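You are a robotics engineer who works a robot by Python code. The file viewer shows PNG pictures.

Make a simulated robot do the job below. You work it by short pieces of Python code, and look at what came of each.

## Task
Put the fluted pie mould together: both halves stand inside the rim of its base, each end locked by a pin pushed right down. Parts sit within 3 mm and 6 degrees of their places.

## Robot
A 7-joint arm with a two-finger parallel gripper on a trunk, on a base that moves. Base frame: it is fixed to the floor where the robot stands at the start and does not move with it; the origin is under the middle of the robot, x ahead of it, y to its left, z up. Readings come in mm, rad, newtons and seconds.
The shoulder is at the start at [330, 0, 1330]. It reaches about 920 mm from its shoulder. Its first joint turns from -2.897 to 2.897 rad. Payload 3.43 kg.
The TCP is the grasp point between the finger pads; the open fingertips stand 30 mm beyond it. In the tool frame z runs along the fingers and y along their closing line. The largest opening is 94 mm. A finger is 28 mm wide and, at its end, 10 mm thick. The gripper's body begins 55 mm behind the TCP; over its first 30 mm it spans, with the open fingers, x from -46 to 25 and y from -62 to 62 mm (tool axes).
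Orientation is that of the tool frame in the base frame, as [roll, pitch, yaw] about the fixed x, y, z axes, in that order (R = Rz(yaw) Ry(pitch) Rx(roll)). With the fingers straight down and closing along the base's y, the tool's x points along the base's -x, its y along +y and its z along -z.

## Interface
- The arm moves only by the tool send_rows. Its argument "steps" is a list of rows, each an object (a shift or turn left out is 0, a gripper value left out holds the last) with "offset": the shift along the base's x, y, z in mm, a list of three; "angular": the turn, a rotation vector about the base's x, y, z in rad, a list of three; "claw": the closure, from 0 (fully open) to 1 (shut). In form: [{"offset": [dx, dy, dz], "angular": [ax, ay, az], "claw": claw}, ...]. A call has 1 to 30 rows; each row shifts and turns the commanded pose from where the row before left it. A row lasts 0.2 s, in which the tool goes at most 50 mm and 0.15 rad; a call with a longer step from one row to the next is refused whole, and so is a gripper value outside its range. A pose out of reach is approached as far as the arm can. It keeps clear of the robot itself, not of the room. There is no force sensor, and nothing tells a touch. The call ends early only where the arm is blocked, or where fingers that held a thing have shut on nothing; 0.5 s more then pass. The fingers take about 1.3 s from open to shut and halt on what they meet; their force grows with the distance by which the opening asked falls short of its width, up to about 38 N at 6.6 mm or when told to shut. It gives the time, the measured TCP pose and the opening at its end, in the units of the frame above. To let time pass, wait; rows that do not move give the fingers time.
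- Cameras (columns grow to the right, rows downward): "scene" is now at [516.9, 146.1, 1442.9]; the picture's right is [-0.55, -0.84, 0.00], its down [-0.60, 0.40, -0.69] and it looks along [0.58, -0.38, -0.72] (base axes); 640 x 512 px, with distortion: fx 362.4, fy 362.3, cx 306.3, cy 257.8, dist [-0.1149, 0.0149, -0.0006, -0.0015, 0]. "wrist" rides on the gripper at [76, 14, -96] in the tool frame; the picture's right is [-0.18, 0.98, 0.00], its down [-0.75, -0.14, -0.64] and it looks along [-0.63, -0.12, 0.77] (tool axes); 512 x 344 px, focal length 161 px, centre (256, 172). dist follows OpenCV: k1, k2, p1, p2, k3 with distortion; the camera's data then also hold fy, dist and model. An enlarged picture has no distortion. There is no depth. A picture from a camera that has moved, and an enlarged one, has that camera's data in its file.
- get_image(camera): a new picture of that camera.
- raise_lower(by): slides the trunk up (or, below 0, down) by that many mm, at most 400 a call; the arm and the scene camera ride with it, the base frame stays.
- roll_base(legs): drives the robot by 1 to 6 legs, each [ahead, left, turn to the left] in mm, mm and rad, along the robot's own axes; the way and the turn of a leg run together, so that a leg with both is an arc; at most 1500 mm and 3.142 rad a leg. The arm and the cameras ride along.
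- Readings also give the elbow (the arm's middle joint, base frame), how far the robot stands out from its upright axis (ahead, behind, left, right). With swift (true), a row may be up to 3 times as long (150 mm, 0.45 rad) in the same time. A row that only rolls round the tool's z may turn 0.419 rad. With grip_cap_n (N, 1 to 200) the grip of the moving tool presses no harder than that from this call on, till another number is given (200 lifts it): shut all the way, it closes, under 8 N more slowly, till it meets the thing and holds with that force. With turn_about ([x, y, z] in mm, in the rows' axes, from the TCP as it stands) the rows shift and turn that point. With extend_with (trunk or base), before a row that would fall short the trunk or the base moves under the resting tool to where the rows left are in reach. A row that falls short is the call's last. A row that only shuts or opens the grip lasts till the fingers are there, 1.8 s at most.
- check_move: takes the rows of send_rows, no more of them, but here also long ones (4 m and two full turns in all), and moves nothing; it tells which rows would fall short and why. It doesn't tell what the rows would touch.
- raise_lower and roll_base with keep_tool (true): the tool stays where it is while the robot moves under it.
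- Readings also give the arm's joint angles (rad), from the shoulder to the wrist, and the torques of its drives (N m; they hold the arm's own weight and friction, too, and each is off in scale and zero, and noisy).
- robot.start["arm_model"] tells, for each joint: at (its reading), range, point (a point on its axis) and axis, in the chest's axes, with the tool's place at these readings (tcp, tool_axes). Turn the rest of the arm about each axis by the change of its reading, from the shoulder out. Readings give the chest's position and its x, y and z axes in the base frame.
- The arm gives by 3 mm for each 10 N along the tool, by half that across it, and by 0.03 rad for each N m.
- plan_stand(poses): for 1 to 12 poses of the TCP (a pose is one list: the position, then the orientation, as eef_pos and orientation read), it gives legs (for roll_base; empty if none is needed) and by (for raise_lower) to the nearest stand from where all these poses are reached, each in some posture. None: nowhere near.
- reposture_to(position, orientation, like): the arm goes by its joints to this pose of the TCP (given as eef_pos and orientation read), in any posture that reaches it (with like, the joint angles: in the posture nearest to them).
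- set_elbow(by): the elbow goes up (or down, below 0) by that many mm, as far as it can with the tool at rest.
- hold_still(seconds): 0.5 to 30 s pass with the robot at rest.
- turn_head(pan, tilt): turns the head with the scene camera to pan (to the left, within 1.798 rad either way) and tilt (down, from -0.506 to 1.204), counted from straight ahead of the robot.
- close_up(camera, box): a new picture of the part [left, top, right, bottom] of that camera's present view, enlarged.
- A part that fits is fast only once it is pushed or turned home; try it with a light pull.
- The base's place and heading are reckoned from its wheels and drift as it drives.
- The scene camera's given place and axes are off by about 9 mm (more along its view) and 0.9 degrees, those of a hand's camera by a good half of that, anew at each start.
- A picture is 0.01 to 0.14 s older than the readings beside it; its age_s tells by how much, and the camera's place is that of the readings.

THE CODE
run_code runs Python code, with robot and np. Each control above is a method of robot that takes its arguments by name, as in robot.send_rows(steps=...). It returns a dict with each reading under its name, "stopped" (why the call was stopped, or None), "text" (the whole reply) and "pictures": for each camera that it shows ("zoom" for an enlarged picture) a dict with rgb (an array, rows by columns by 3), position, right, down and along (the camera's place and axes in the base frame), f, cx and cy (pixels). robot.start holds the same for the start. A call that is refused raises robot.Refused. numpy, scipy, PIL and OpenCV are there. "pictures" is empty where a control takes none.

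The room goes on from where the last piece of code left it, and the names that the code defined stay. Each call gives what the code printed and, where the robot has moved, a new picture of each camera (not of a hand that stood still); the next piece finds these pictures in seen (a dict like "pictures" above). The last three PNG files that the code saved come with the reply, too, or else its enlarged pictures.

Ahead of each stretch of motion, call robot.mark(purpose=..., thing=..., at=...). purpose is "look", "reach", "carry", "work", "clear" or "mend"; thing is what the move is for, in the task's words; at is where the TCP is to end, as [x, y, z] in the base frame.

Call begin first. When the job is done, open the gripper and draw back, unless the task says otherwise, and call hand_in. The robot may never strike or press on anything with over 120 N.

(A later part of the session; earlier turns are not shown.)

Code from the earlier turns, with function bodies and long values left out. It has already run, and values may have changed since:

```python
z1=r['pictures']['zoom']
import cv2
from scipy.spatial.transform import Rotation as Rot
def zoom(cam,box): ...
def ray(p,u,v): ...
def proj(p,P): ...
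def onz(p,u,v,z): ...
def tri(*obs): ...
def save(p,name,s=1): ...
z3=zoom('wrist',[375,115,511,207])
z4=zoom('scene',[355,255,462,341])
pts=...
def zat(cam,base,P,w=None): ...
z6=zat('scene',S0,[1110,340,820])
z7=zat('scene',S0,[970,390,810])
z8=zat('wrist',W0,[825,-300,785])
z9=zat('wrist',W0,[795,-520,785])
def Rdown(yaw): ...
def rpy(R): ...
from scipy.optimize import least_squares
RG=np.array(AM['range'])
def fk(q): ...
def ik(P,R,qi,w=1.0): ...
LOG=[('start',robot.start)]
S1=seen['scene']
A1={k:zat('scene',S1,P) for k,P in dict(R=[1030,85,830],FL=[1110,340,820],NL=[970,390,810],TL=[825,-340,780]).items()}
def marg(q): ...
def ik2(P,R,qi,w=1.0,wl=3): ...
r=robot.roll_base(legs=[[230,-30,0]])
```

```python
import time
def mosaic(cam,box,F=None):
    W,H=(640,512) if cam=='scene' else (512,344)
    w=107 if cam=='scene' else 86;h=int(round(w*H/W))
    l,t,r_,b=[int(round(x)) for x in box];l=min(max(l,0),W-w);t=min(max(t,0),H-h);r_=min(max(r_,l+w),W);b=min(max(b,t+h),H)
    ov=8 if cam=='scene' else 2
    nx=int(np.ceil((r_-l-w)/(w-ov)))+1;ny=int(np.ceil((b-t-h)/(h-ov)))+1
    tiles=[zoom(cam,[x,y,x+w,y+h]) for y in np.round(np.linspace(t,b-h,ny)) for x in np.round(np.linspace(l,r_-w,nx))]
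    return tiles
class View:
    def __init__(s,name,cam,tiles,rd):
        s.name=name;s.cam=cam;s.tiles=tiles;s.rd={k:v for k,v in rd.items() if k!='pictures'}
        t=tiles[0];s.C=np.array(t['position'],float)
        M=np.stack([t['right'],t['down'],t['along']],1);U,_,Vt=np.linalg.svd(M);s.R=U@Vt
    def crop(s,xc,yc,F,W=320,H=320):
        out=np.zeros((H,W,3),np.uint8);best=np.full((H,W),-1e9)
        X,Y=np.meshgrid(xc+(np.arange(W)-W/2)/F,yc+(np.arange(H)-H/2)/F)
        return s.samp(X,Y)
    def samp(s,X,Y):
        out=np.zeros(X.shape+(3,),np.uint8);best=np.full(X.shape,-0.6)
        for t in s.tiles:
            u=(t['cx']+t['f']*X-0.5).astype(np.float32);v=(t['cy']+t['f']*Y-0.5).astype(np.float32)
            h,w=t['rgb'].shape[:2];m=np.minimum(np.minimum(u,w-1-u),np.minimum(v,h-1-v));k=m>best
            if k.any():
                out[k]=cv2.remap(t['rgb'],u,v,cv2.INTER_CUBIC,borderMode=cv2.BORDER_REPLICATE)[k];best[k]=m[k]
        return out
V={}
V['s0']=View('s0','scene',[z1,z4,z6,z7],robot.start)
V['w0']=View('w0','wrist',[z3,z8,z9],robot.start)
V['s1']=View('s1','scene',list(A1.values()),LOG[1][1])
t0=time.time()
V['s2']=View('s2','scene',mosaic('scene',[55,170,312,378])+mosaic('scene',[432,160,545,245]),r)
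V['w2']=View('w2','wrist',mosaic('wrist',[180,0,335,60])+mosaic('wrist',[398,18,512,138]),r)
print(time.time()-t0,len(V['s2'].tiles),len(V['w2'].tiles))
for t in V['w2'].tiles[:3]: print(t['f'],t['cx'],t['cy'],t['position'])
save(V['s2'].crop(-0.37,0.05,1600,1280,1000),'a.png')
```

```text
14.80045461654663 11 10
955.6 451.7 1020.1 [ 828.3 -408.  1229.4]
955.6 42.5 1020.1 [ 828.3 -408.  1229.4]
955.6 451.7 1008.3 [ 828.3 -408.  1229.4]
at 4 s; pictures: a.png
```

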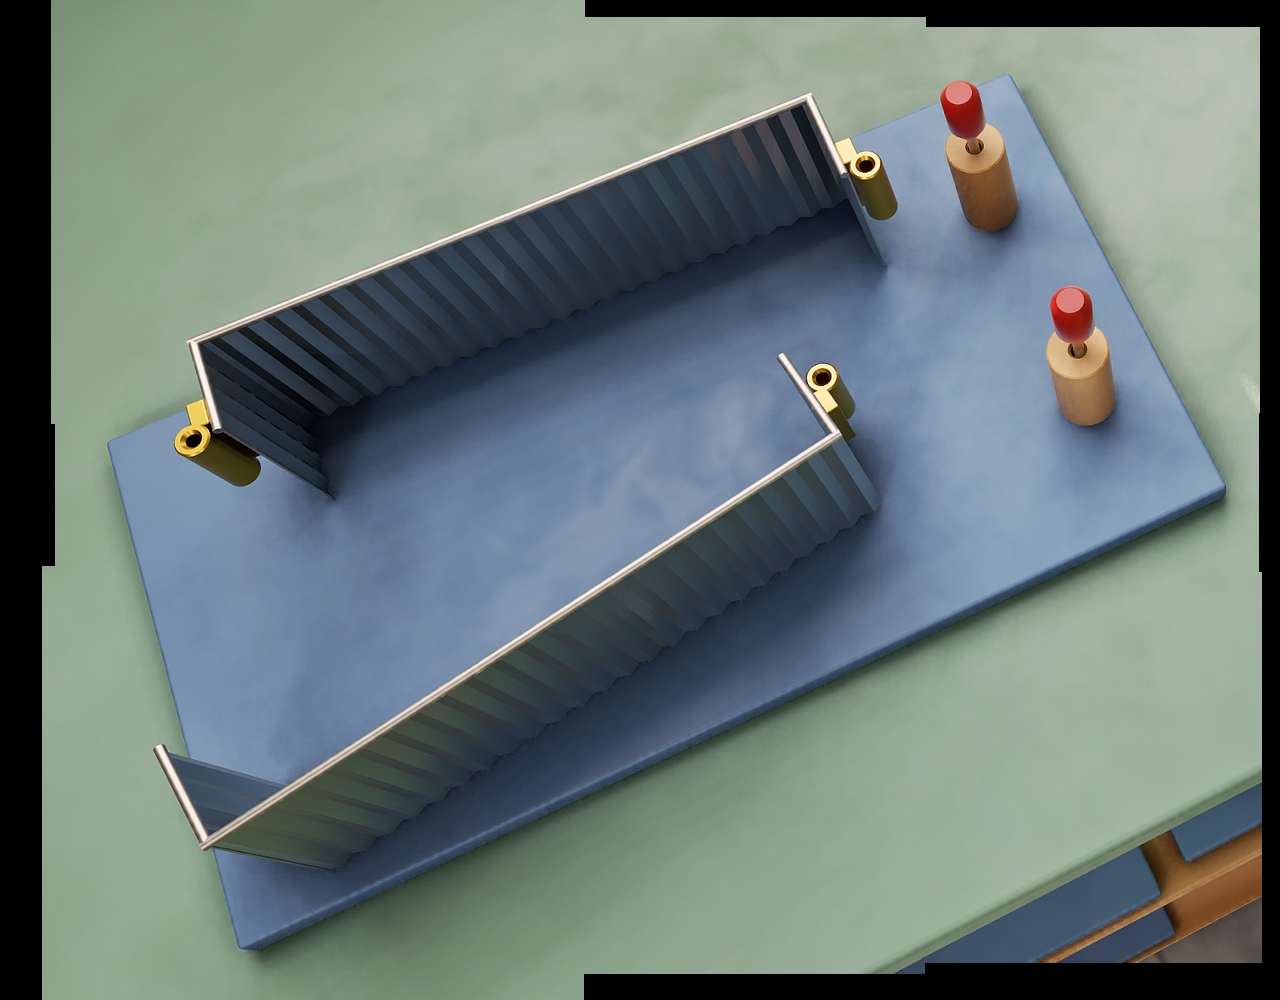

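```python
ch=np.array(r['chest position'])
P=np.array([968,200,1045.]);Rg=Rdown(np.pi/2+0.05)
q,e=ik2(P-ch,Rg,np.array([0.13,1.28,-1.82,1.95,1.21,-1.46,0.25]));print(q,e,fk(q)[2][3]+ch)
robot.mark(purpose='reach',thing='near half of the pie mould',at=[965,270,850])
try:
    r=robot.reposture_to(position=P.tolist(),orientation=[float(a) for a in rpy(Rg)],like=q.tolist());print(r['text']);LOG.append(('pre1',r))
except robot.Refused as ex: print('refused',ex)
```

```text
[ 0.4   1.5  -1.76  2.09  1.42 -1.44  0.08] 0.01153109416475185 [ 909.97 -135.97 1298.83]
clock: 10.5
eef_pos: [967.2, 199.0, 1044.0]
orientation: [-3.141, 0.001, -1.519]
gripper_width: 94.1
joint angles: [0.405, 1.464, -1.731, 2.086, 1.398, -1.484, 0.075]
joint torques: [0.59, 17.18, 9.49, 1.19, -1.11, -0.09, -0.09]
elbow: [910.6, -139.1, 1284.3]
trunk travel left (down, up): [-525.0, 85.0]
robot x, y, heading: [225.8, -26.9, 0.002]
stands out: [806.0, 450.0, 307.0, 310.0]
chest position: [555.0, -26.4, 1329.8]
chest axes: [[1.0, 0.0022, -0.0002], [-0.0022, 1.0, 0.0], [0.0002, 0.0, 1.0]]
head pan, tilt: [-0.579, 1.201]
at 11 s; pictures: scene, wrist
```

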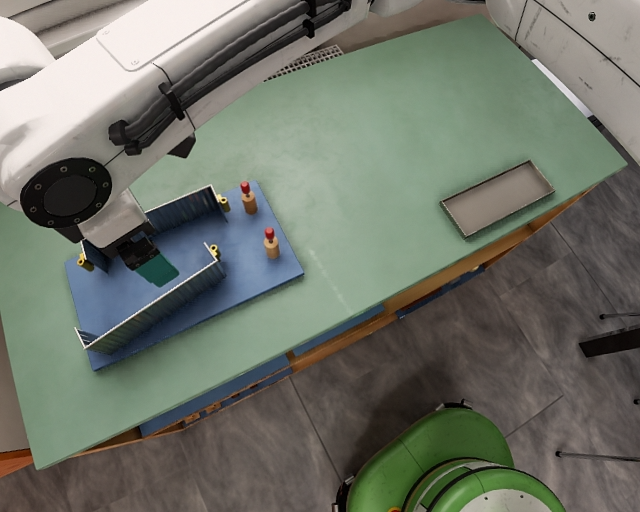

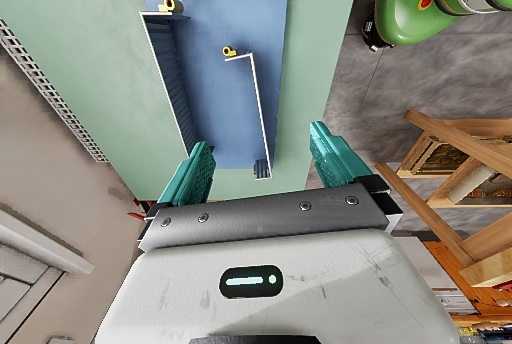

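```python
V['s3']=View('s3','scene',mosaic('scene',[55,170,312,378])+mosaic('scene',[432,152,562,245]),r)
V['w3']=View('w3','wrist',mosaic('wrist',[130,0,300,186]),r)
def TR(rd): return np.array(rd['eef_pos'],float),Rot.from_euler('xyz',rd['orientation']).as_matrix()
for k in ('w0','w2','w3'):
    v=V[k];p,R=TR(v.rd);print(k,R.T@(v.C-p),Rot.from_matrix(R.T@v.R).as_rotvec()*1000)
    ch=np.array(v.rd['chest position']);CA=np.array(v.rd['chest axes']).T;pp,RR,_=fk(v.rd['joint angles']);print('   fk',ch+CA@pp-p,Rot.from_matrix(CA@RR@R.T).as_rotvec()*1000)
for k in ('s1','s2','s3'):
    v=V[k];print(k,v.C,v.C-np.array(v.rd['chest position']),Rot.from_matrix(v.R).as_rotvec()*1000)
print(r['eef_pos'],r['orientation'],r['joint angles'])
save(V['w3'].crop(-0.25,-0.49,955,1000,1120),'a.png')
save(V['s3'].crop(0.55,-0.17,2800,1100,800),'b.png')
```

```text
w0 [ 77.2   15.01 -95.94] [-503.99 -610.93 1675.11]
   fk [-0.23  0.58  0.82] [-1.32 -2.25 -0.62]
w2 [ 78.27  13.78 -96.58] [-508.83 -612.95 1674.15]
   fk [-1.13  0.61  1.41] [-2.12 -4.14  0.52]
w3 [ 76.02  13.2  -97.08] [-507.34 -607.46 1675.91]
   fk [-0.25  2.11  1.02] [0.   0.26 1.72]
s1 [ 492.8  161.8 1413. ] [162.  161.4  82.8] [-1391.32  2575.51  -481.79]
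s2 [ 717.8  135.  1412.9] [162.5 161.3  82.8] [-1394.37  2573.62  -481.43]
s3 [ 717.4  134.8 1412.7] [162.4 161.2  82.9] [-1394.11  2573.72  -481.37]
[967.2, 199.0, 1044.0] [-3.141, 0.001, -1.519] [0.405, 1.464, -1.731, 2.086, 1.398, -1.484, 0.075]
at 11 s; pictures: a.png, b.png
```

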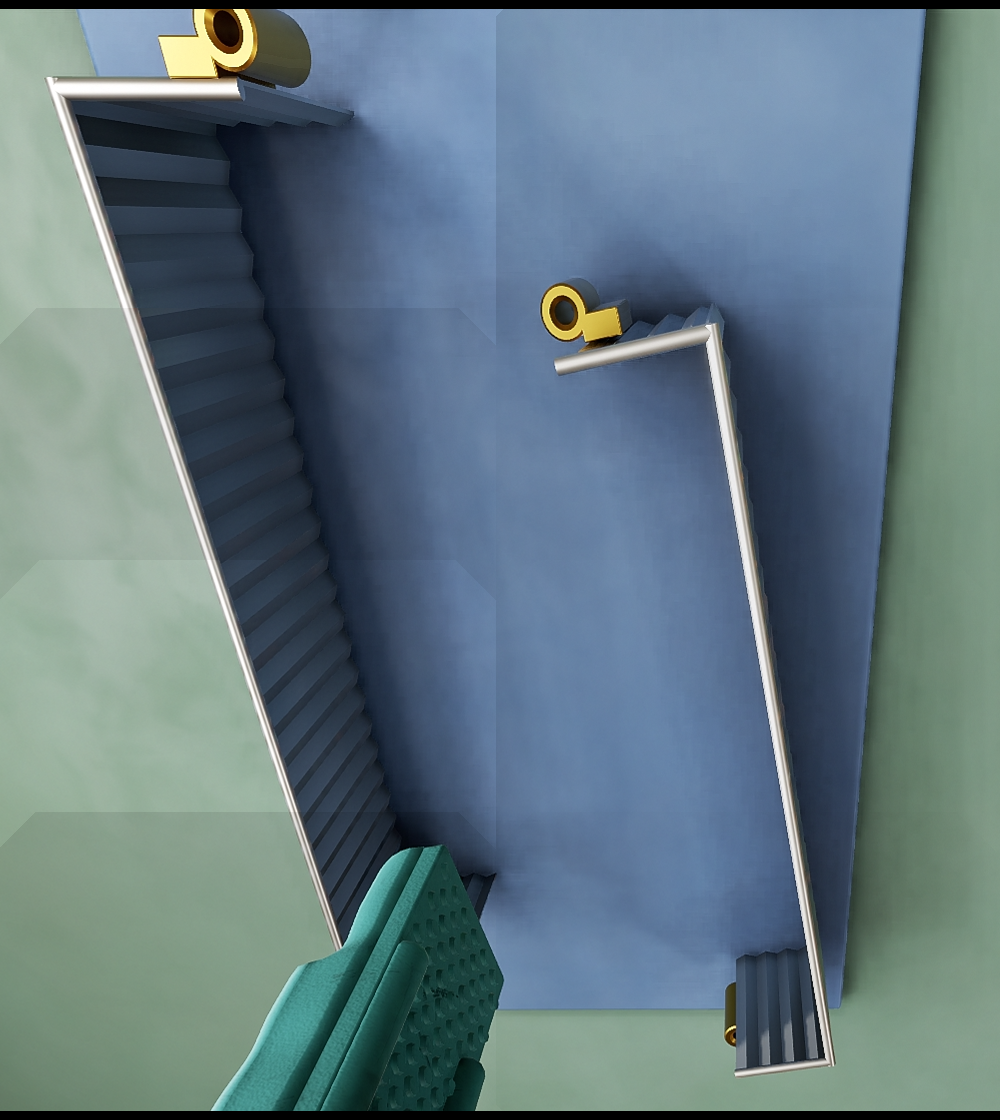

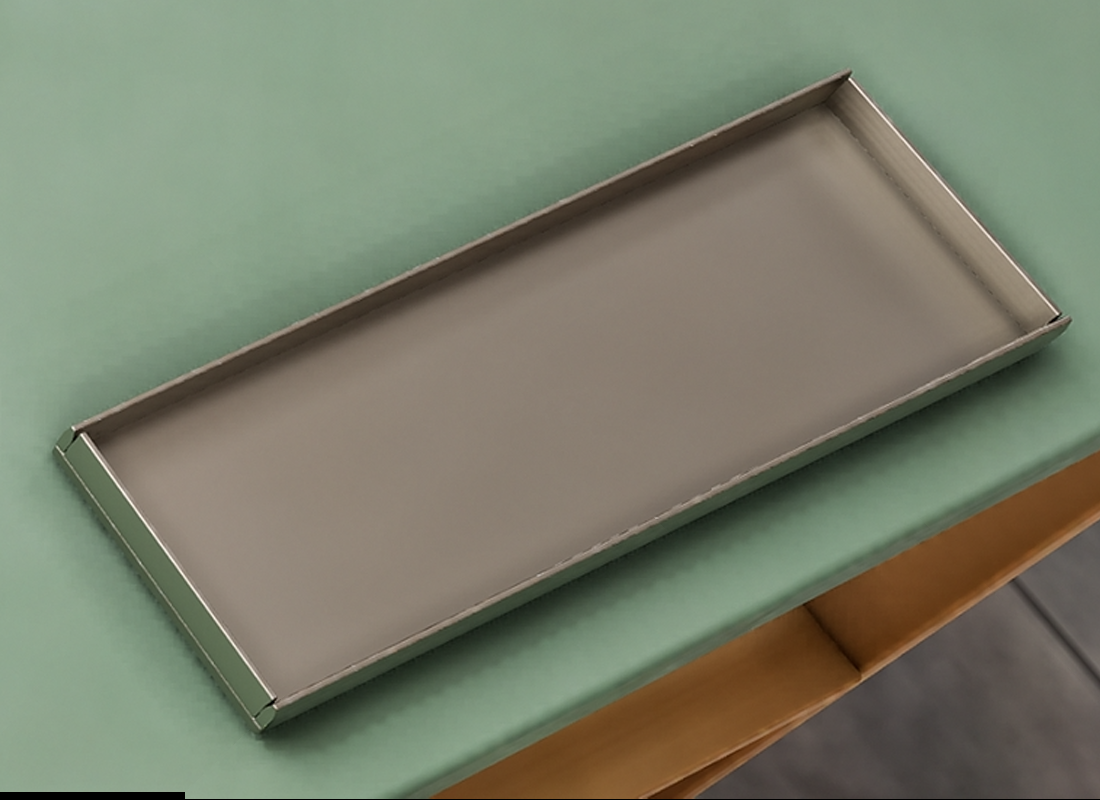

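```python
def Rz(a): return np.array([[np.cos(a),-np.sin(a),0],[np.sin(a),np.cos(a),0],[0,0,1]])
PAR={};PRI={}
def addp(n,v,s=None,mean=None):
    PAR[n]=np.atleast_1d(np.array(v,float))
    if s is not None: PRI[n]=(PAR[n].copy() if mean is None else np.array(mean,float),np.ones_like(PAR[n])*s)
addp('half',[248,38,80,9.3,39.5,80,46],10)  # L,W(tip),H(bead centre),kx,ky,kzup,kzlo
addp('zb',775,30);addp('N',[966,270,0.045],[30,30,.3]);addp('F',[1121,211,-0.147],[30,30,.3])
addp('pinN',[963,49],30);addp('pinF',[1063,40],30);addp('hN',[963,49],30);addp('hF',[1063,40],30);addp('pinz',[94,52],10)
addp('T',[806,-402,-0.128],[30,30,.3]);addp('tray',[254,87,778],20)
addp('ms',np.zeros(6),[6,6,9,.012,.012,.012]);addp('mw',np.zeros(6),[3.5,3.5,5,.007,.007,.007]);addp('st0',np.zeros(3),[4,4,.006])
def halfpt(P,n,side):
    L,W,H,kx,ky,ku,kl=P['half'];s=1 if n[0]=='L' else -1;d=1 if side=='N' else -1
    return np.array({'c':[0,s*L/2,H],'t':[d*W,s*L/2,H],'b':[d*ky,s*L/2,0],'k':[d*ky,s*(L/2+kx),kl if side=='N' else ku],'d':[0,s*L/2,0]}[n[1]])
EXTRA={}
def point(P,n):
    if n in EXTRA: return EXTRA[n](P)
    a,b=n.split('.')
    if a in 'NF': return np.r_[P[a][:2],P['zb']]+Rz(P[a][2])@halfpt(P,b,a)
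    if a=='pin': return np.r_[P['pin'+b],P['zb']+P['pinz'][0]]
    if a=='h': return np.r_[P['h'+b],P['zb']+P['pinz'][1]]
    if a[0]=='T': return np.r_[P[a][:2],P['tray'][2]]+Rz(P[a][2])@np.array([(1 if b[1]=='f' else -1)*P['tray'][1]/2,(1 if b[0]=='L' else -1)*P['tray'][0]/2,0])
    return P[n]
def campose(P,k):
    v=V[k];m=P['ms' if v.cam=='scene' else 'mw'];e=P.get('e'+k,np.zeros(6))
    C=v.C+v.R@m[:3]+e[:3];R=Rot.from_rotvec(e[3:]).as_matrix()@v.R@Rot.from_rotvec(m[3:]).as_matrix()
    if k in('s0','s1','w0'):
        Z=Rz(P['st0'][2]);C=Z@C+np.r_[P['st0'][:2],0];R=Z@R
    return C,R
def pn(P,k,X):
    C,R=campose(P,k);c=(np.asarray(X)-C)@R;return c[...,:2]/c[...,2:]
OBS={}
def ob_tile(k,n,t,u,v,s=2): OBS[k,n]=(np.array([(u-t['cx'])/t['f'],(v-t['cy'])/t['f']]),s/t['f'])
def ob_crop(k,n,c,u,v,s=2): OBS[k,n]=(np.array([c[0]+(u-c[3]/2)/c[2],c[1]+(v-c[4]/2)/c[2]]),s/c[2])
CONS=[]
def solve(show=True,thr=2.5):
    for k in set(k for k,_ in OBS):
        if 'e'+k not in PAR: addp('e'+k,np.zeros(6),[.6,.6,.6,.0012,.0012,.0012])
    names=list(PAR);idx=np.cumsum([0]+[len(PAR[n]) for n in names])
    un=lambda x:{n:x[idx[i]:idx[i+1]] for i,n in enumerate(names)}
    def f(x):
        P=un(x);cp={k:campose(P,k) for k in set(k for k,_ in OBS)};pc={n:point(P,n) for n in set(n for _,n in OBS)};out=[]
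        for (k,n),(xy,s) in OBS.items():
            c=(pc[n]-cp[k][0])@cp[k][1];out.append((c[:2]/c[2]-xy)/s)
        out+=[(P[n]-m)/s for n,(m,s) in PRI.items()]+[np.atleast_1d(c(P)) for c in CONS]
        return np.concatenate(out)
    s=least_squares(f,np.concatenate([PAR[n] for n in names]),x_scale='jac',loss='soft_l1',f_scale=2)
    PAR.update(un(s.x));global SD;SD=un(np.sqrt(np.diag(np.linalg.pinv(s.jac.T@s.jac,hermitian=True,rcond=1e-15))))
    res=s.fun[:2*len(OBS)].reshape(-1,2)
    print('rms',np.sqrt((res**2).mean()),[(k,r_.round(1).tolist()) for k,r_ in zip(OBS,res) if np.abs(r_).max()>thr])
    if show:
        for n in (names if show is True else show):
            sc=np.array([1,1,1,1e3,1e3,1e3]) if len(PAR[n])==6 else 1
            print(n,np.array2string(PAR[n]*sc,precision=4 if len(PAR[n])==3 else 2),'+-',SD[n]*sc)
for n,k in {'pin.N':'pinNear top','pin.F':'pinFar top','h.N':'holderNear top','h.F':'holderFar top','N.Rc':'near R corner top','N.Rt':'near R tip top','N.Rk':'near R knuckle top','F.Rc':'far R corner top','F.Rt':'far R tip top','F.Rb':'far R tip bot','F.Rk':'far R knuckle top','F.Lc':'far L corner top','F.Lt':'far L tip top','F.Lb':'far L tip bot','F.Lk':'far L knuckle top'}.items():
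    a,b=pts[k];ob_tile('s0',n,*a,s=1.5);ob_tile('w0',n,*b,s=1)
ob_tile('s0','T.Ln',z4,401/1.5,507/1.5);ob_tile('s0','T.Lf',z4,203/1.5,270/1.5)
ob_tile('w0','T.Ln',z8,617/2,156/2,1);ob_tile('w0','T.Lf',z8,568/2,486/2,1);ob_tile('w0','T.Rn',z9,455/2,174/2,1);ob_tile('w0','T.Rf',z9,524/2,492/2,1)
ob_tile('s1','T.Ln',A1['TL'],368/1.5,571/1.5);ob_tile('s1','T.Lf',A1['TL'],189/1.5,328/1.5)
c=(-0.37,0.05,1600,1280,1000)
for n,(u,v) in {'pin.N':(1070,300),'pin.F':(959,93),'h.N':(1077,349),'h.F':(974,147),'N.Rc':(836,432),'N.Rt':(782,357),'N.Rk':(822,377),'F.Rc':(808,98),'F.Rt':(844,175),'F.Rb':(886,266),'F.Rk':(866,164),'F.Lc':(193,343),'F.Lt':(217,430),'F.Lb':(335,499),'F.Lk':(192,440),'N.Lc':(207,845),'N.Lt':(159,747)}.items(): ob_crop('s2',n,c,u,v,1.5)
c=(-0.25,-0.49,955,1000,1120)
for n,(u,v) in {'N.Rc':(711,333),'N.Rt':(556,368),'N.Rk':(564,312),'F.Rc':(55,88),'F.Rt':(239,90),'F.Rb':(354,113),'N.Lc':(830,1062),'N.Lt':(735,1073)}.items(): ob_crop('w3',n,c,u,v,1.5)
c=(0.55,-0.17,2800,1100,800)
for n,(u,v) in {'T.Ln':(275,707),'T.Lf':(73,428),'T.Rf':(851,72),'T.Rn':(1070,318)}.items(): ob_crop('s3',n,c,u,v,2)
def same(a,b):
    def f(P):
        C1,R1=campose(P,a);C2,R2=campose(P,b);return np.r_[(C1-C2)/.1,Rot.from_matrix(R1@R2.T).as_rotvec()/.0002]
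    return f
CONS.append(same('s2','s3'))
solve()
```

```text
rms 0.6597476820709146 [(('w3', 'F.Rb'), [-0.5, 2.8])]
half [238.71  37.85  79.31   8.82  38.    79.82  46.03] +- [2.09 0.4  0.83 0.22 0.43 0.85 0.91]
zb [786.04] +- [5.3]
N [963.785  259.9636   0.0469] +- [2.87 2.85 0.  ]
F [1114.5866  199.6833   -0.1377] +- [3.96 2.74 0.  ]
pinN [961.66  45.2 ] +- [2.7  1.87]
pinF [1059.17   34.65] +- [3.42 2.07]
hN [961.42  46.9 ] +- [2.71 1.87]
hF [1060.89   33.91] +- [3.45 2.07]
pinz [91.72 50.1 ] +- [1.08 0.92]
T [ 810.2852 -405.2972   -0.1338] +- [2.25 3.2  0.  ]
tray [249.1768  85.966  787.7049] +- [1.85 0.74 5.31]
ms [-7.91  0.88 10.1  -0.42 12.66 12.89] +- [2.08 2.68 3.04 3.01 2.63 3.26]
mw [-3.95  1.   -4.22 -7.71  3.2   4.32] +- [2.66 2.2  3.49 2.86 2.74 3.13]
st0 [-0.4472  0.3539 -0.0014] +- [1.89 1.76 0.  ]
ew3 [ 0.04 -0.    0.14  0.92 -0.25  0.03] +- [0.6  0.59 0.59 1.28 1.19 1.12]
es0 [-0.09  0.07  0.12  0.88 -0.13 -0.05] +- [0.58 0.58 0.55 1.15 1.09 1.05]
ew0 [-0.03 -0.06 -0.08  0.41  0.64 -0.06] +- [0.59 0.6  0.58 1.19 1.22 1.12]
es2 [-0.2  -0.09 -0.22 -0.32  0.2  -0.04] +- [0.43 0.42 0.41 0.82 0.82 0.82]
es1 [ 0.11 -0.    0.04 -0.08 -0.34  0.12] +- [0.58 0.58 0.59 1.08 1.11 1.14]
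es3 [ 0.18  0.1  -0.02 -0.42  0.26  0.12] +- [0.43 0.42 0.41 0.82 0.82 0.82]
at 11 s; pictures: none, as the robot has not moved
```

```python
V['w3'].tiles+=mosaic('wrist',[150,135,236,215])+mosaic('wrist',[295,112,381,190])
save(V['w3'].crop(-0.38,-0.02,1600,900,800),'a.png');save(V['w3'].crop(0.48,-0.14,1600,900,800),'b.png')
p,R=TR(r);xy=pn(PAR,'s3',p+R@[0,0,10]);print(xy)
im=V['s3'].crop(*xy,3500,900,900);cs3=(*xy,3500,900,900)
for a in (-14,14):
    for b in (-57,-47,47,57):
        u=(pn(PAR,'s3',p+R@[a,b,30])-xy)*3500+450;cv2.circle(im,tuple(int(x) for x in u),3,(255,0,0),-1)
save(im,'c.png')
```

```text
[-0.47 -0.06]
at 11 s; pictures: a.png, b.png, c.png
```

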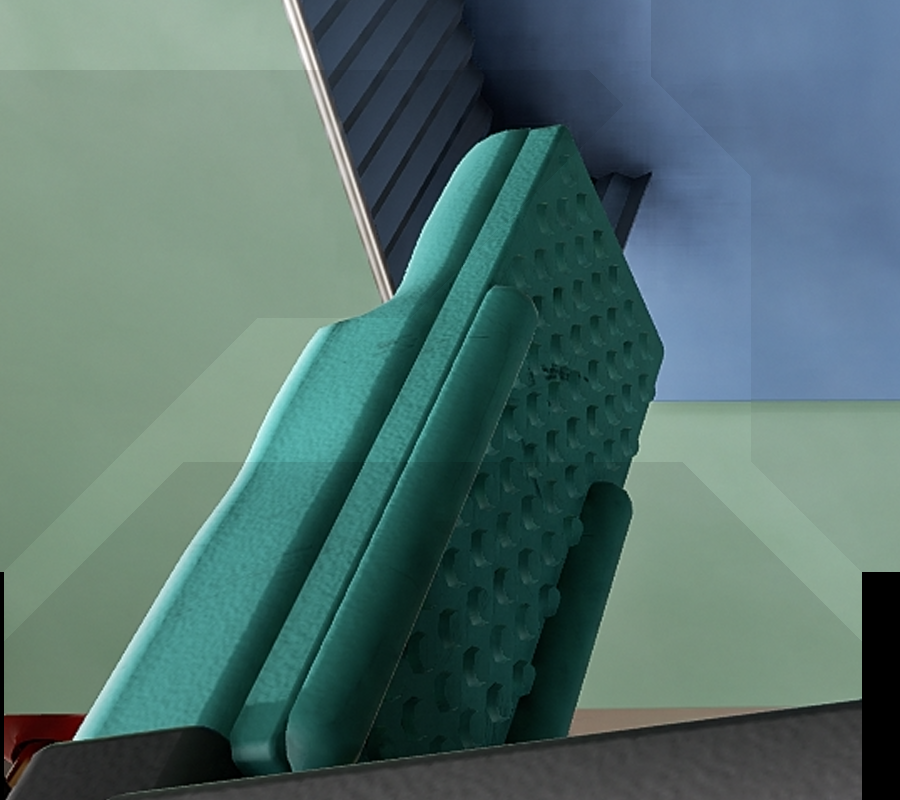

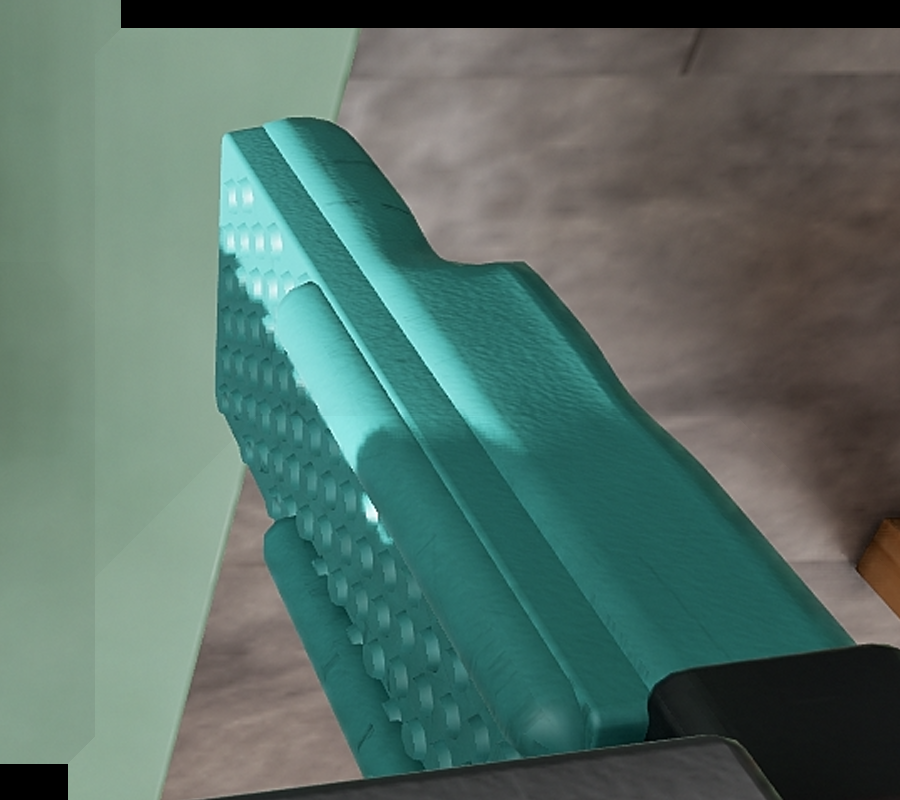

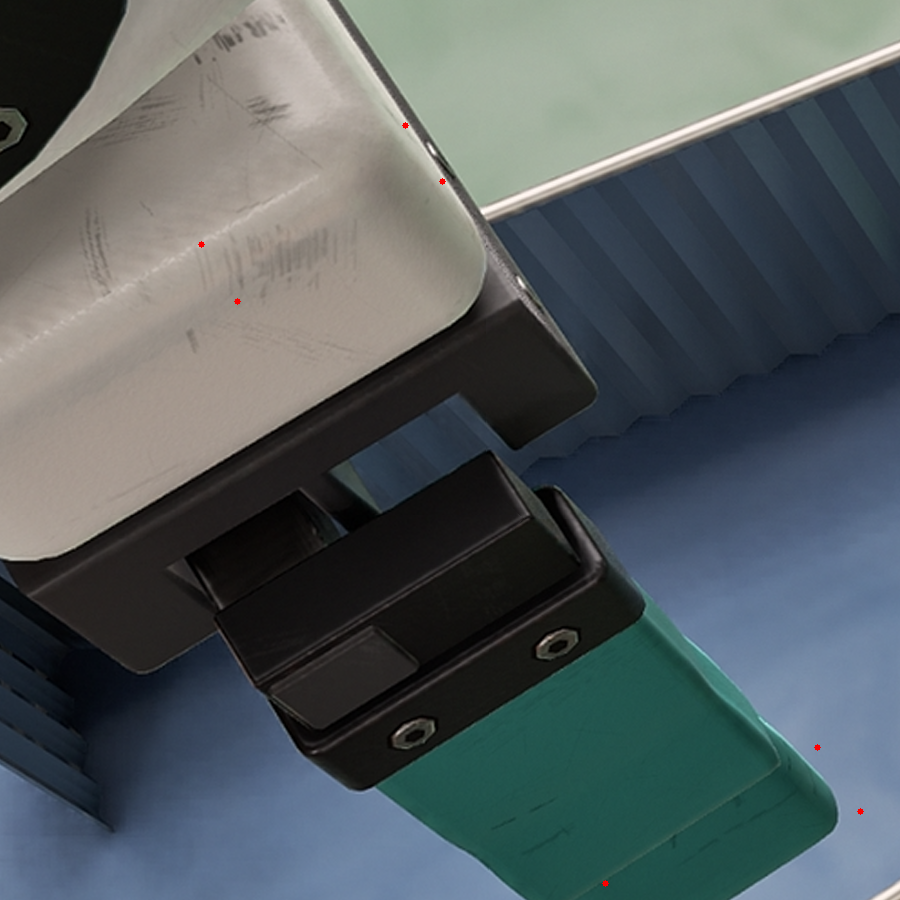

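```python
Rn0=Rot.from_matrix([TR(V[k].rd)[1].T@V[k].R for k in('w0','w2','w3')]).mean().as_matrix()
print(Rn0.T)
addp('nom',[76,14,-96,0,0,0],[.3,.3,.3,.002,.002,.002])
addp('pad',[13.5,0.7,30],[1,0.7,0.7])
def nomR(P): return Rn0@Rot.from_rotvec(P['nom'][3:]).as_matrix()
def campose(P,k):
    if k=='tool':
        Rn=nomR(P);m=P['mw'];return P['nom'][:3]+Rn@m[:3],Rn@Rot.from_rotvec(m[3:]).as_matrix()
    v=V[k];m=P['ms' if v.cam=='scene' else 'mw'];e=P.get('e'+k,np.zeros(6))
    C=v.C+v.R@m[:3]+e[:3];R=Rot.from_rotvec(e[3:]).as_matrix()@v.R@Rot.from_rotvec(m[3:]).as_matrix()
    if k in('s0','s1','w0'):
        Z=Rz(P['st0'][2]);C=Z@C+np.r_[P['st0'][:2],0];R=Z@R
    return C,R
def toolpose(P,k):
    C,R=campose(P,k);Ct,Rt=campose(P,'tool');RR=R@Rt.T;return C-RR@Ct,RR
def tcpcon(k):
    p0,R0=TR(V[k].rd)
    def f(P):
        p,R=toolpose(P,k)
        if k=='w0':
            Z=Rz(P['st0'][2]);p=Z.T@(p-np.r_[P['st0'][:2],0]);R=Z.T@R
        return np.r_[(p-p0)/.7,Rot.from_matrix(R@R0.T).as_rotvec()/.002]
    return f
for k in('w0','w2','w3'): CONS.append(tcpcon(k))
def padpt(sx,sy,w): return lambda P:np.array([sx*P['pad'][0],sy*(w/2+P['pad'][1]),P['pad'][2]])
ca=(-0.38,-0.02,1600,900,800);cb=(0.48,-0.14,1600,900,800)
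for sx,sy,c,u,v in[(1,-1,ca,563,124),(-1,-1,ca,665,352),(1,1,cb,223,133),(-1,1,cb,216,407)]:
    n=f'pad{sx}{sy}_94';EXTRA[n]=padpt(sx,sy,94);ob_crop('tool',n,c,u,v,2.5)
solve()
def sheet(items,name,mag=2,S=240,cols=5,mark=True):
    global SH;SH=[];ims=[]
    for i,(k,n) in enumerate(items):
        xy=pn(PAR,k,point(PAR,n));F=V[k].tiles[0]['f']*mag
        im=V[k].crop(*xy,F,S,S).copy();SH.append((k,n,xy,F,S,cols,mag))
        if mark:
            c=S//2
            for a,b in[((c-14,c),(c-6,c)),((c+6,c),(c+14,c)),((c,c-14),(c,c-6)),((c,c+6),(c,c+14))]: cv2.line(im,a,b,(255,0,255),1)
        cv2.putText(im,f'{i} {k} {n}',(3,14),0,.45,(255,255,0),1);im[-1]=0;im[:,-1]=0;ims.append(im)
    while len(ims)%cols: ims.append(np.zeros_like(ims[0]))
    save(np.vstack([np.hstack(ims[i:i+cols]) for i in range(0,len(ims),cols)]),name);return SH
def take(SH,clicks,s=1.0):
    for u,v in clicks:
        S,cols=SH[0][4:6];i=int(v//S)*cols+int(u//S);k,n,xy,F,_,_,mag=SH[i]
        OBS[k,n]=(xy+(np.array([u%S,v%S])-S/2)/F,s*mag/F)
sh=sheet([('w2',n) for n in['T.Lf','T.Rf','pin.N','pin.F','h.N','h.F','F.Rc','F.Rt','F.Rk']]+[('w3',n) for n in['N.Rc','N.Rt','N.Rk','F.Rc','F.Rt','N.Lc','N.Lt']]+[('s3',n) for n in['T.Ln','T.Lf','T.Rn','T.Rf']],'a.png',3)
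```

```text
[[-0.18  0.98  0.  ]
 [-0.75 -0.14 -0.64]
 [-0.63 -0.12  0.77]]
rms 0.6695775398825068 [(('w3', 'F.Rb'), [-0.3, 2.9])]
half [237.89  37.77  79.08   8.82  37.88  79.58  45.94] +- [0.99 0.28 0.61 0.21 0.31 0.64 0.87]
zb [789.33] +- [2.57]
N [962.9525 258.7764   0.0482] +- [0.69 1.41 0.  ]
F [1113.4269  198.8375   -0.1361] +- [1.05 1.41 0.  ]
pinN [961.11  44.74] +- [0.85 1.08]
pinF [1058.39   34.28] +- [1.01 1.16]
hN [960.89  46.39] +- [0.86 1.08]
hF [1060.12   33.49] +- [1.05 1.16]
pinz [91.5  49.99] +- [0.88 0.86]
T [ 810.6914 -405.0938   -0.1326] +- [1.39 1.32 0.  ]
tray [248.8543  85.8093 790.9861] +- [0.82 0.44 2.55]
ms [-7.54  0.28  8.97  0.49 12.93 11.85] +- [1.62 2.25 1.89 2.88 2.24 2.12]
mw [-3.12  2.27 -6.56 -7.15  2.99  2.61] +- [0.41 0.72 1.93 2.54 1.93 1.78]
st0 [ 0.2791  0.327  -0.0016] +- [1.35 1.72 0.  ]
ew3 [-0.21 -0.12 -0.25  0.97 -0.71 -0.  ] +- [0.48 0.47 0.49 1.14 1.12 1.01]
es0 [-0.    0.08  0.1   0.92 -0.31  0.11] +- [0.56 0.57 0.53 1.07 1.01 1.03]
ew0 [ 0.4  -0.42  0.07  0.67 -0.02  0.  ] +- [0.51 0.51 0.47 1.09 1.05 1.01]
es2 [-0.22 -0.09 -0.19 -0.36  0.24 -0.05] +- [0.43 0.42 0.4  0.82 0.8  0.81]
es1 [ 0.07 -0.01  0.03 -0.08 -0.21  0.04] +- [0.57 0.58 0.58 1.04 1.05 1.12]
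es3 [ 0.16  0.1   0.01 -0.47  0.3   0.11] +- [0.43 0.42 0.4  0.82 0.81 0.81]
nom [ 76.3   13.99 -96.18  -0.02  -0.17  -0.1 ] +- [0.31 0.26 0.27 1.16 1.07 1.07]
pad [13.9768  0.4103 30.1029] +- [0.23 0.58 0.69]
etool [0. 0. 0. 0. 0. 0.] +- [0.6 0.6 0.6 1.2 1.2 1.2]
at 11 s; pictures: a.png
```

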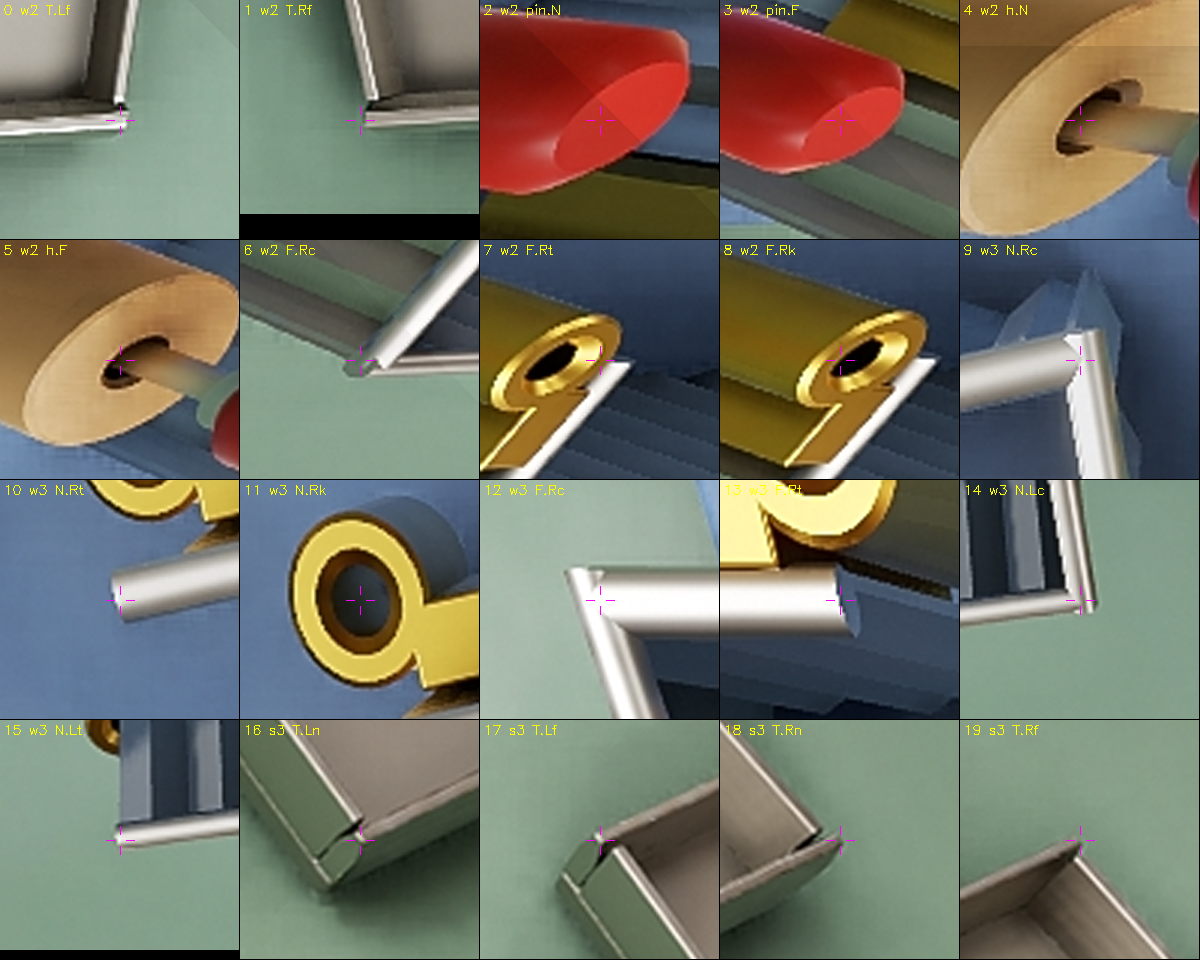

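```python
take(sh,[(128,120),(363,120),(621,116),(852,123),(1099,117),(135,360),(373,363),(622,363),(861,360),(1089,357),(116,601),(359,599),(596,600),(845,601),(1084,602),(119,836),(361,838),(600,839),(840,836),(1081,841)],1.2)
solve(['half','zb','N','F','T','tray','mw'])
CMD=[P.copy(),Rg.copy(),0.0]
def rows_to(wps,vmax=45,amax=0.14,ease=True,start=None):
    # wps: list of (P,R,claw); polyline, evenly sampled with soft start and end
    p0,R0,c0=start or CMD;nodes=[(np.array(p0,float),R0,c0)]
    for w in wps:
        nodes.append((np.array(w[0],float),nodes[-1][1] if len(w)<2 or w[1] is None else w[1],nodes[-1][2] if len(w)<3 or w[2] is None else w[2]))
    d=[max(np.linalg.norm(b[0]-a[0])/vmax,np.linalg.norm(Rot.from_matrix(b[1]@a[1].T).as_rotvec())/amax,1e-6) for a,b in zip(nodes,nodes[1:])]
    cum=np.r_[0,np.cumsum(d)];T=cum[-1]
    if ease and T>1:
        n=int(np.ceil(T+1.1));w=np.ones(n);w[0]=.5;w[-1]=.4
    else: n=int(np.ceil(T));w=np.ones(n)
    ss=np.cumsum(w)/w.sum()*T;rows=[];pp,RR=nodes[0][:2]
    for s in ss:
        i=min(np.searchsorted(cum,s-1e-9)-1,len(d)-1);t=min(1,(s-cum[i])/d[i]);a,b=nodes[i],nodes[i+1]
        p=a[0]+t*(b[0]-a[0]);R=Rot.from_rotvec(t*Rot.from_matrix(b[1]@a[1].T).as_rotvec()).as_matrix()@a[1]
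        rows.append({'offset':(p-pp).tolist(),'angular':Rot.from_matrix(R@RR.T).as_rotvec().tolist(),'claw':float(b[2])});pp,RR=p,R
    return rows,list(nodes[-1])
def run(rows,end,name='',**kw):
    global r
    r=robot.send_rows(steps=rows,**kw);CMD[:]=end;LOG.append((name,{k:v for k,v in r.items() if k!='pictures'},[end[0].copy(),end[1].copy()]))
    p,R=TR(r);print(name,'stopped',r['stopped'],'t',r['clock'],'pos',p,'err',p-end[0],Rot.from_matrix(R@end[1].T).as_rotvec()*1e3,'w',r['gripper_width'],'\n q',r['joint angles'],'tq',r['joint torques'],'chest',r['chest position'])
    if r['stopped']: print(r['text'])
    return r
def go(wps,name='',vmax=45,amax=.14,**kw):
    rows,end=rows_to(wps,vmax,amax);return run(rows,end,name,**kw)
RN=Rdown(np.pi/2+PAR['N'][2]);PN=np.r_[PAR['N'][:2],852]
rows,end=rows_to([(PN+[0,0,68],RN,0.6)]);print(robot.check_move(steps=rows)['text'])
robot.mark(purpose='reach',thing='near half of the pie mould',at=PN.tolist())
run(rows,end,'preN');
```

```text
rms 0.6582343024660522 []
half [237.61  38.05  78.83   8.78  38.13  79.46  45.64] +- [0.78 0.23 0.58 0.18 0.25 0.6  0.82]
zb [790.35] +- [2.36]
N [962.6348 258.5824   0.0488] +- [0.66 1.3  0.  ]
F [1113.3493  198.8001   -0.1359] +- [0.92 1.36 0.  ]
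T [ 811.1751 -404.7965   -0.1316] +- [1.01 0.72 0.  ]
tray [248.7965  85.7289 791.4795] +- [0.68 0.38 2.35]
mw [-3.14  2.17 -6.67 -7.9   2.91  2.05] +- [0.39 0.66 1.74 2.04 1.77 1.51]
every row is in reach
preN stopped None t 12.6 pos [962.2 258.7 917.9] err [-0.43  0.12 -2.1 ] [-2.17  3.49  0.02] w 37.3 
 q [0.222, 1.276, -1.901, 1.829, 1.196, -1.344, 0.08] tq [-0.14, 18.92, 9.68, 2.46, -0.94, -0.2, -0.06] chest [554.9, -26.3, 1330.3]
at 13 s; pictures: scene, wrist
```

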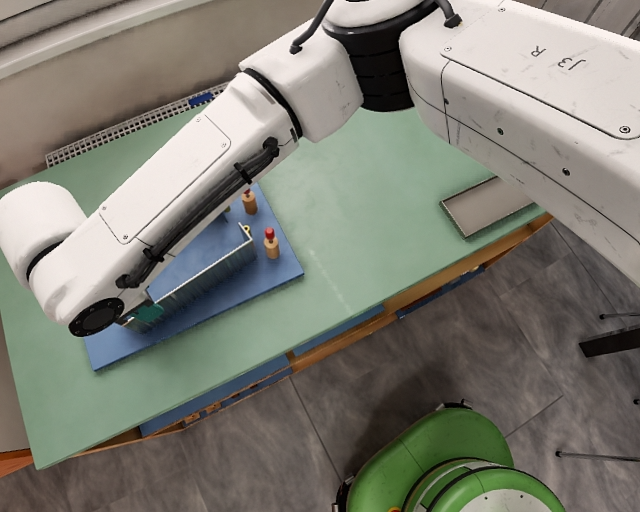

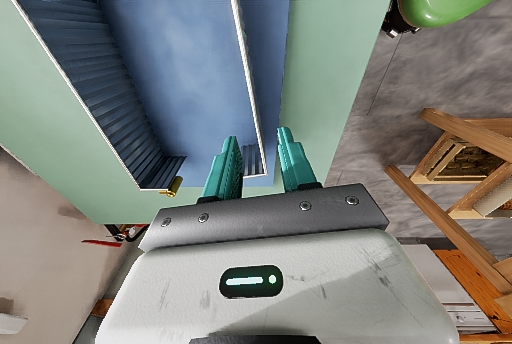

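```python
V['s4']=View('s4','scene',mosaic('scene',[110,170,312,345])+mosaic('scene',[432,160,539,245]),r)
V['w4']=View('w4','wrist',mosaic('wrist',[130,120,320,200])+mosaic('wrist',[205,0,291,125]),r)
CONS.append(tcpcon('w4'));CONS.append(same('s3','s4'))
save(V['s4'].crop(-0.27,0.0,2000,1200,1000),'a.png');save(V['w4'].crop(-0.19,-0.08,1100,1300,560),'b.png')
```

```text
at 13 s; pictures: a.png, b.png
```

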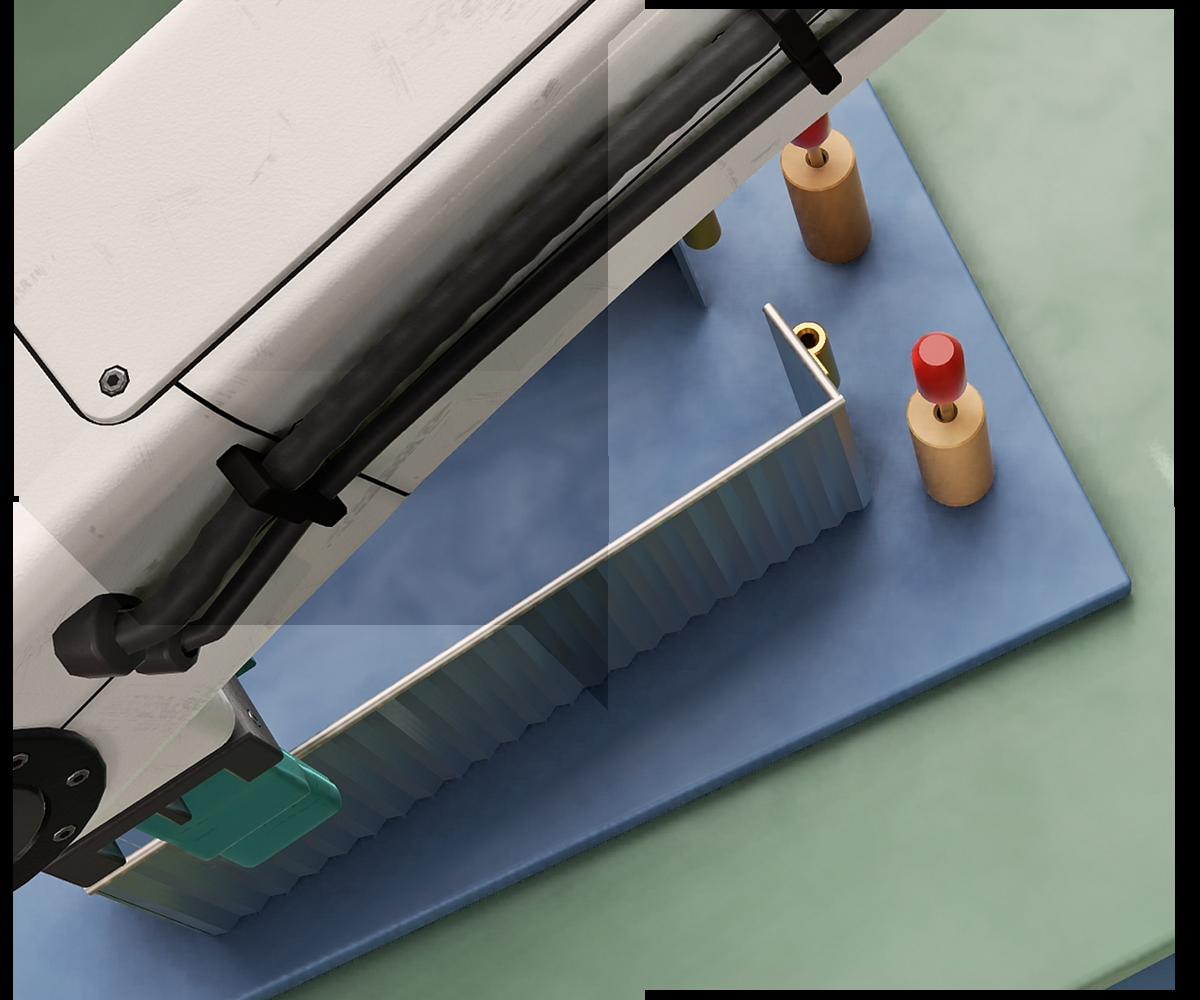

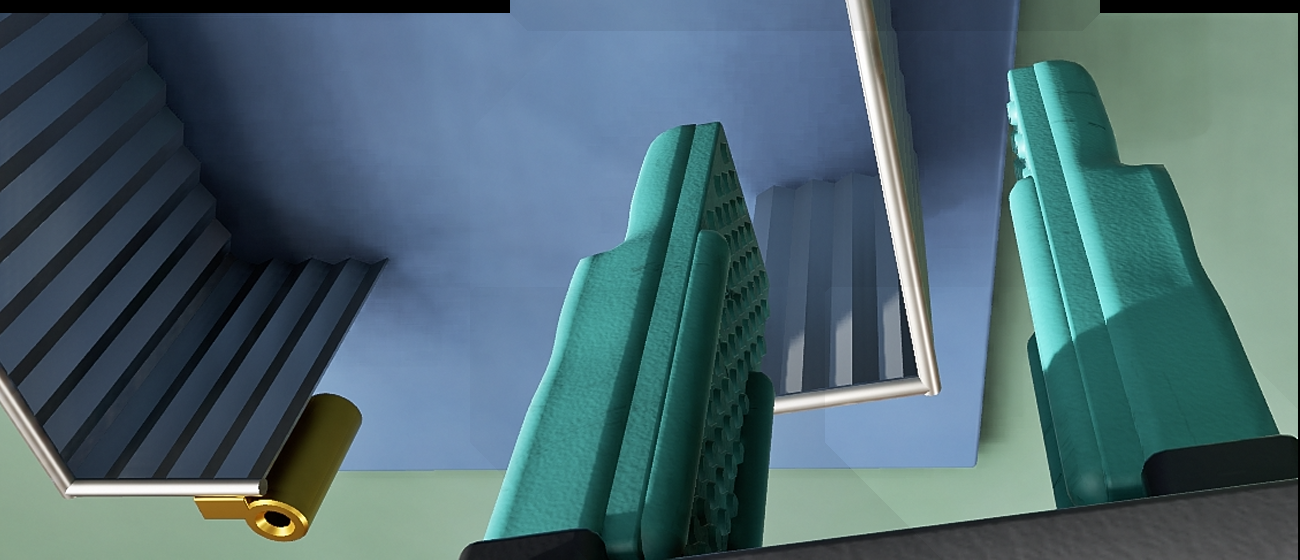

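```python
def point(P,n):
    if n in EXTRA: return EXTRA[n](P)
    a,b=n.split('.')
    if a[0] in 'NF': return np.r_[P[a][:2],P['zb']]+Rz(P[a][2])@halfpt(P,b,a[0])
    if a=='pin': return np.r_[P['pin'+b],P['zb']+P['pinz'][0]]
    if a=='h': return np.r_[P['h'+b],P['zb']+P['pinz'][1]]
    if a[0]=='T': return np.r_[P[a][:2],P['tray'][2]]+Rz(P[a][2])@np.array([(1 if b[1]=='f' else -1)*P['tray'][1]/2,(1 if b[0]=='L' else -1)*P['tray'][0]/2,0])
    return P[n]
addp('N2',[965,195,0.045],[30,30,.3])
c=(-0.27,0.0,2000,1200,1000)
for n,(u,v) in {'N2.Rc':(839,402),'N2.Rt':(767,306),'N2.Rk':(808,339),'pin.N':(937,349),'h.N':(945,412),'h.F':(817,158)}.items(): ob_crop('s4',n,c,u,v,1.5)
c=(-0.19,-0.08,1100,1300,560)
for n,(u,v) in {'N2.Lc':(932,384),'F.Lc':(68,487),'F.Lt':(263,487),'F.Lk':(277,519),'F.Lb':(388,259)}.items(): ob_crop('w4',n,c,u,v,1.5)
for sx,sy,u,v in[(1,-1,720,122),(1,1,1009,71)]:
    n=f'pad{sx}{sy}_37';EXTRA[n]=padpt(sx,sy,37.4);ob_crop('tool',n,c,u,v,2)
solve(['half','zb','N','N2','F','T','tray','mw','ms','pad'])
sh=sheet([('w4',n) for n in['N2.Lc','F.Lc','F.Lt','F.Lk','F.Lb']]+[('s4',n) for n in['N2.Rc','N2.Rt','N2.Rk','N2.Lc','N2.Ld','N2.Rd','F.Rb','T.Ln','T.Lf']]+[('s3',n) for n in['N.Rc','N.Rt','N.Rk','N.Lc','N.Lt','N.Ld','F.Rc','F.Rt','F.Rk','F.Lk','F.Lt']],'a.png',3)
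```

```text
rms 0.638565341784059 [(('w3', 'F.Rb'), [0.0, 2.7])]
half [237.13  38.13  78.65   8.81  38.15  79.24  45.66] +- [0.65 0.2  0.49 0.16 0.22 0.5  0.74]
zb [791.21] +- [1.67]
N [962.897  257.6062   0.0475] +- [0.57 0.9  0.  ]
N2 [963.5685 193.3671   0.045 ] +- [0.49 0.82 0.  ]
F [1113.5426  197.6519   -0.1374] +- [0.8 0.9 0. ]
T [ 810.8287 -404.7048   -0.133 ] +- [0.86 0.66 0.  ]
tray [248.6595  85.6546 792.132 ] +- [0.59 0.36 1.69]
mw [-3.06  2.39 -7.13 -7.36  1.94  2.81] +- [0.35 0.63 1.14 1.87 1.47 1.29]
ms [-7.37  0.51  9.73  2.04 13.21 13.15] +- [1.26 1.79 1.22 2.5  1.76 1.56]
pad [13.9828  0.5933 30.0747] +- [0.17 0.27 0.68]
at 13 s; pictures: a.png
```

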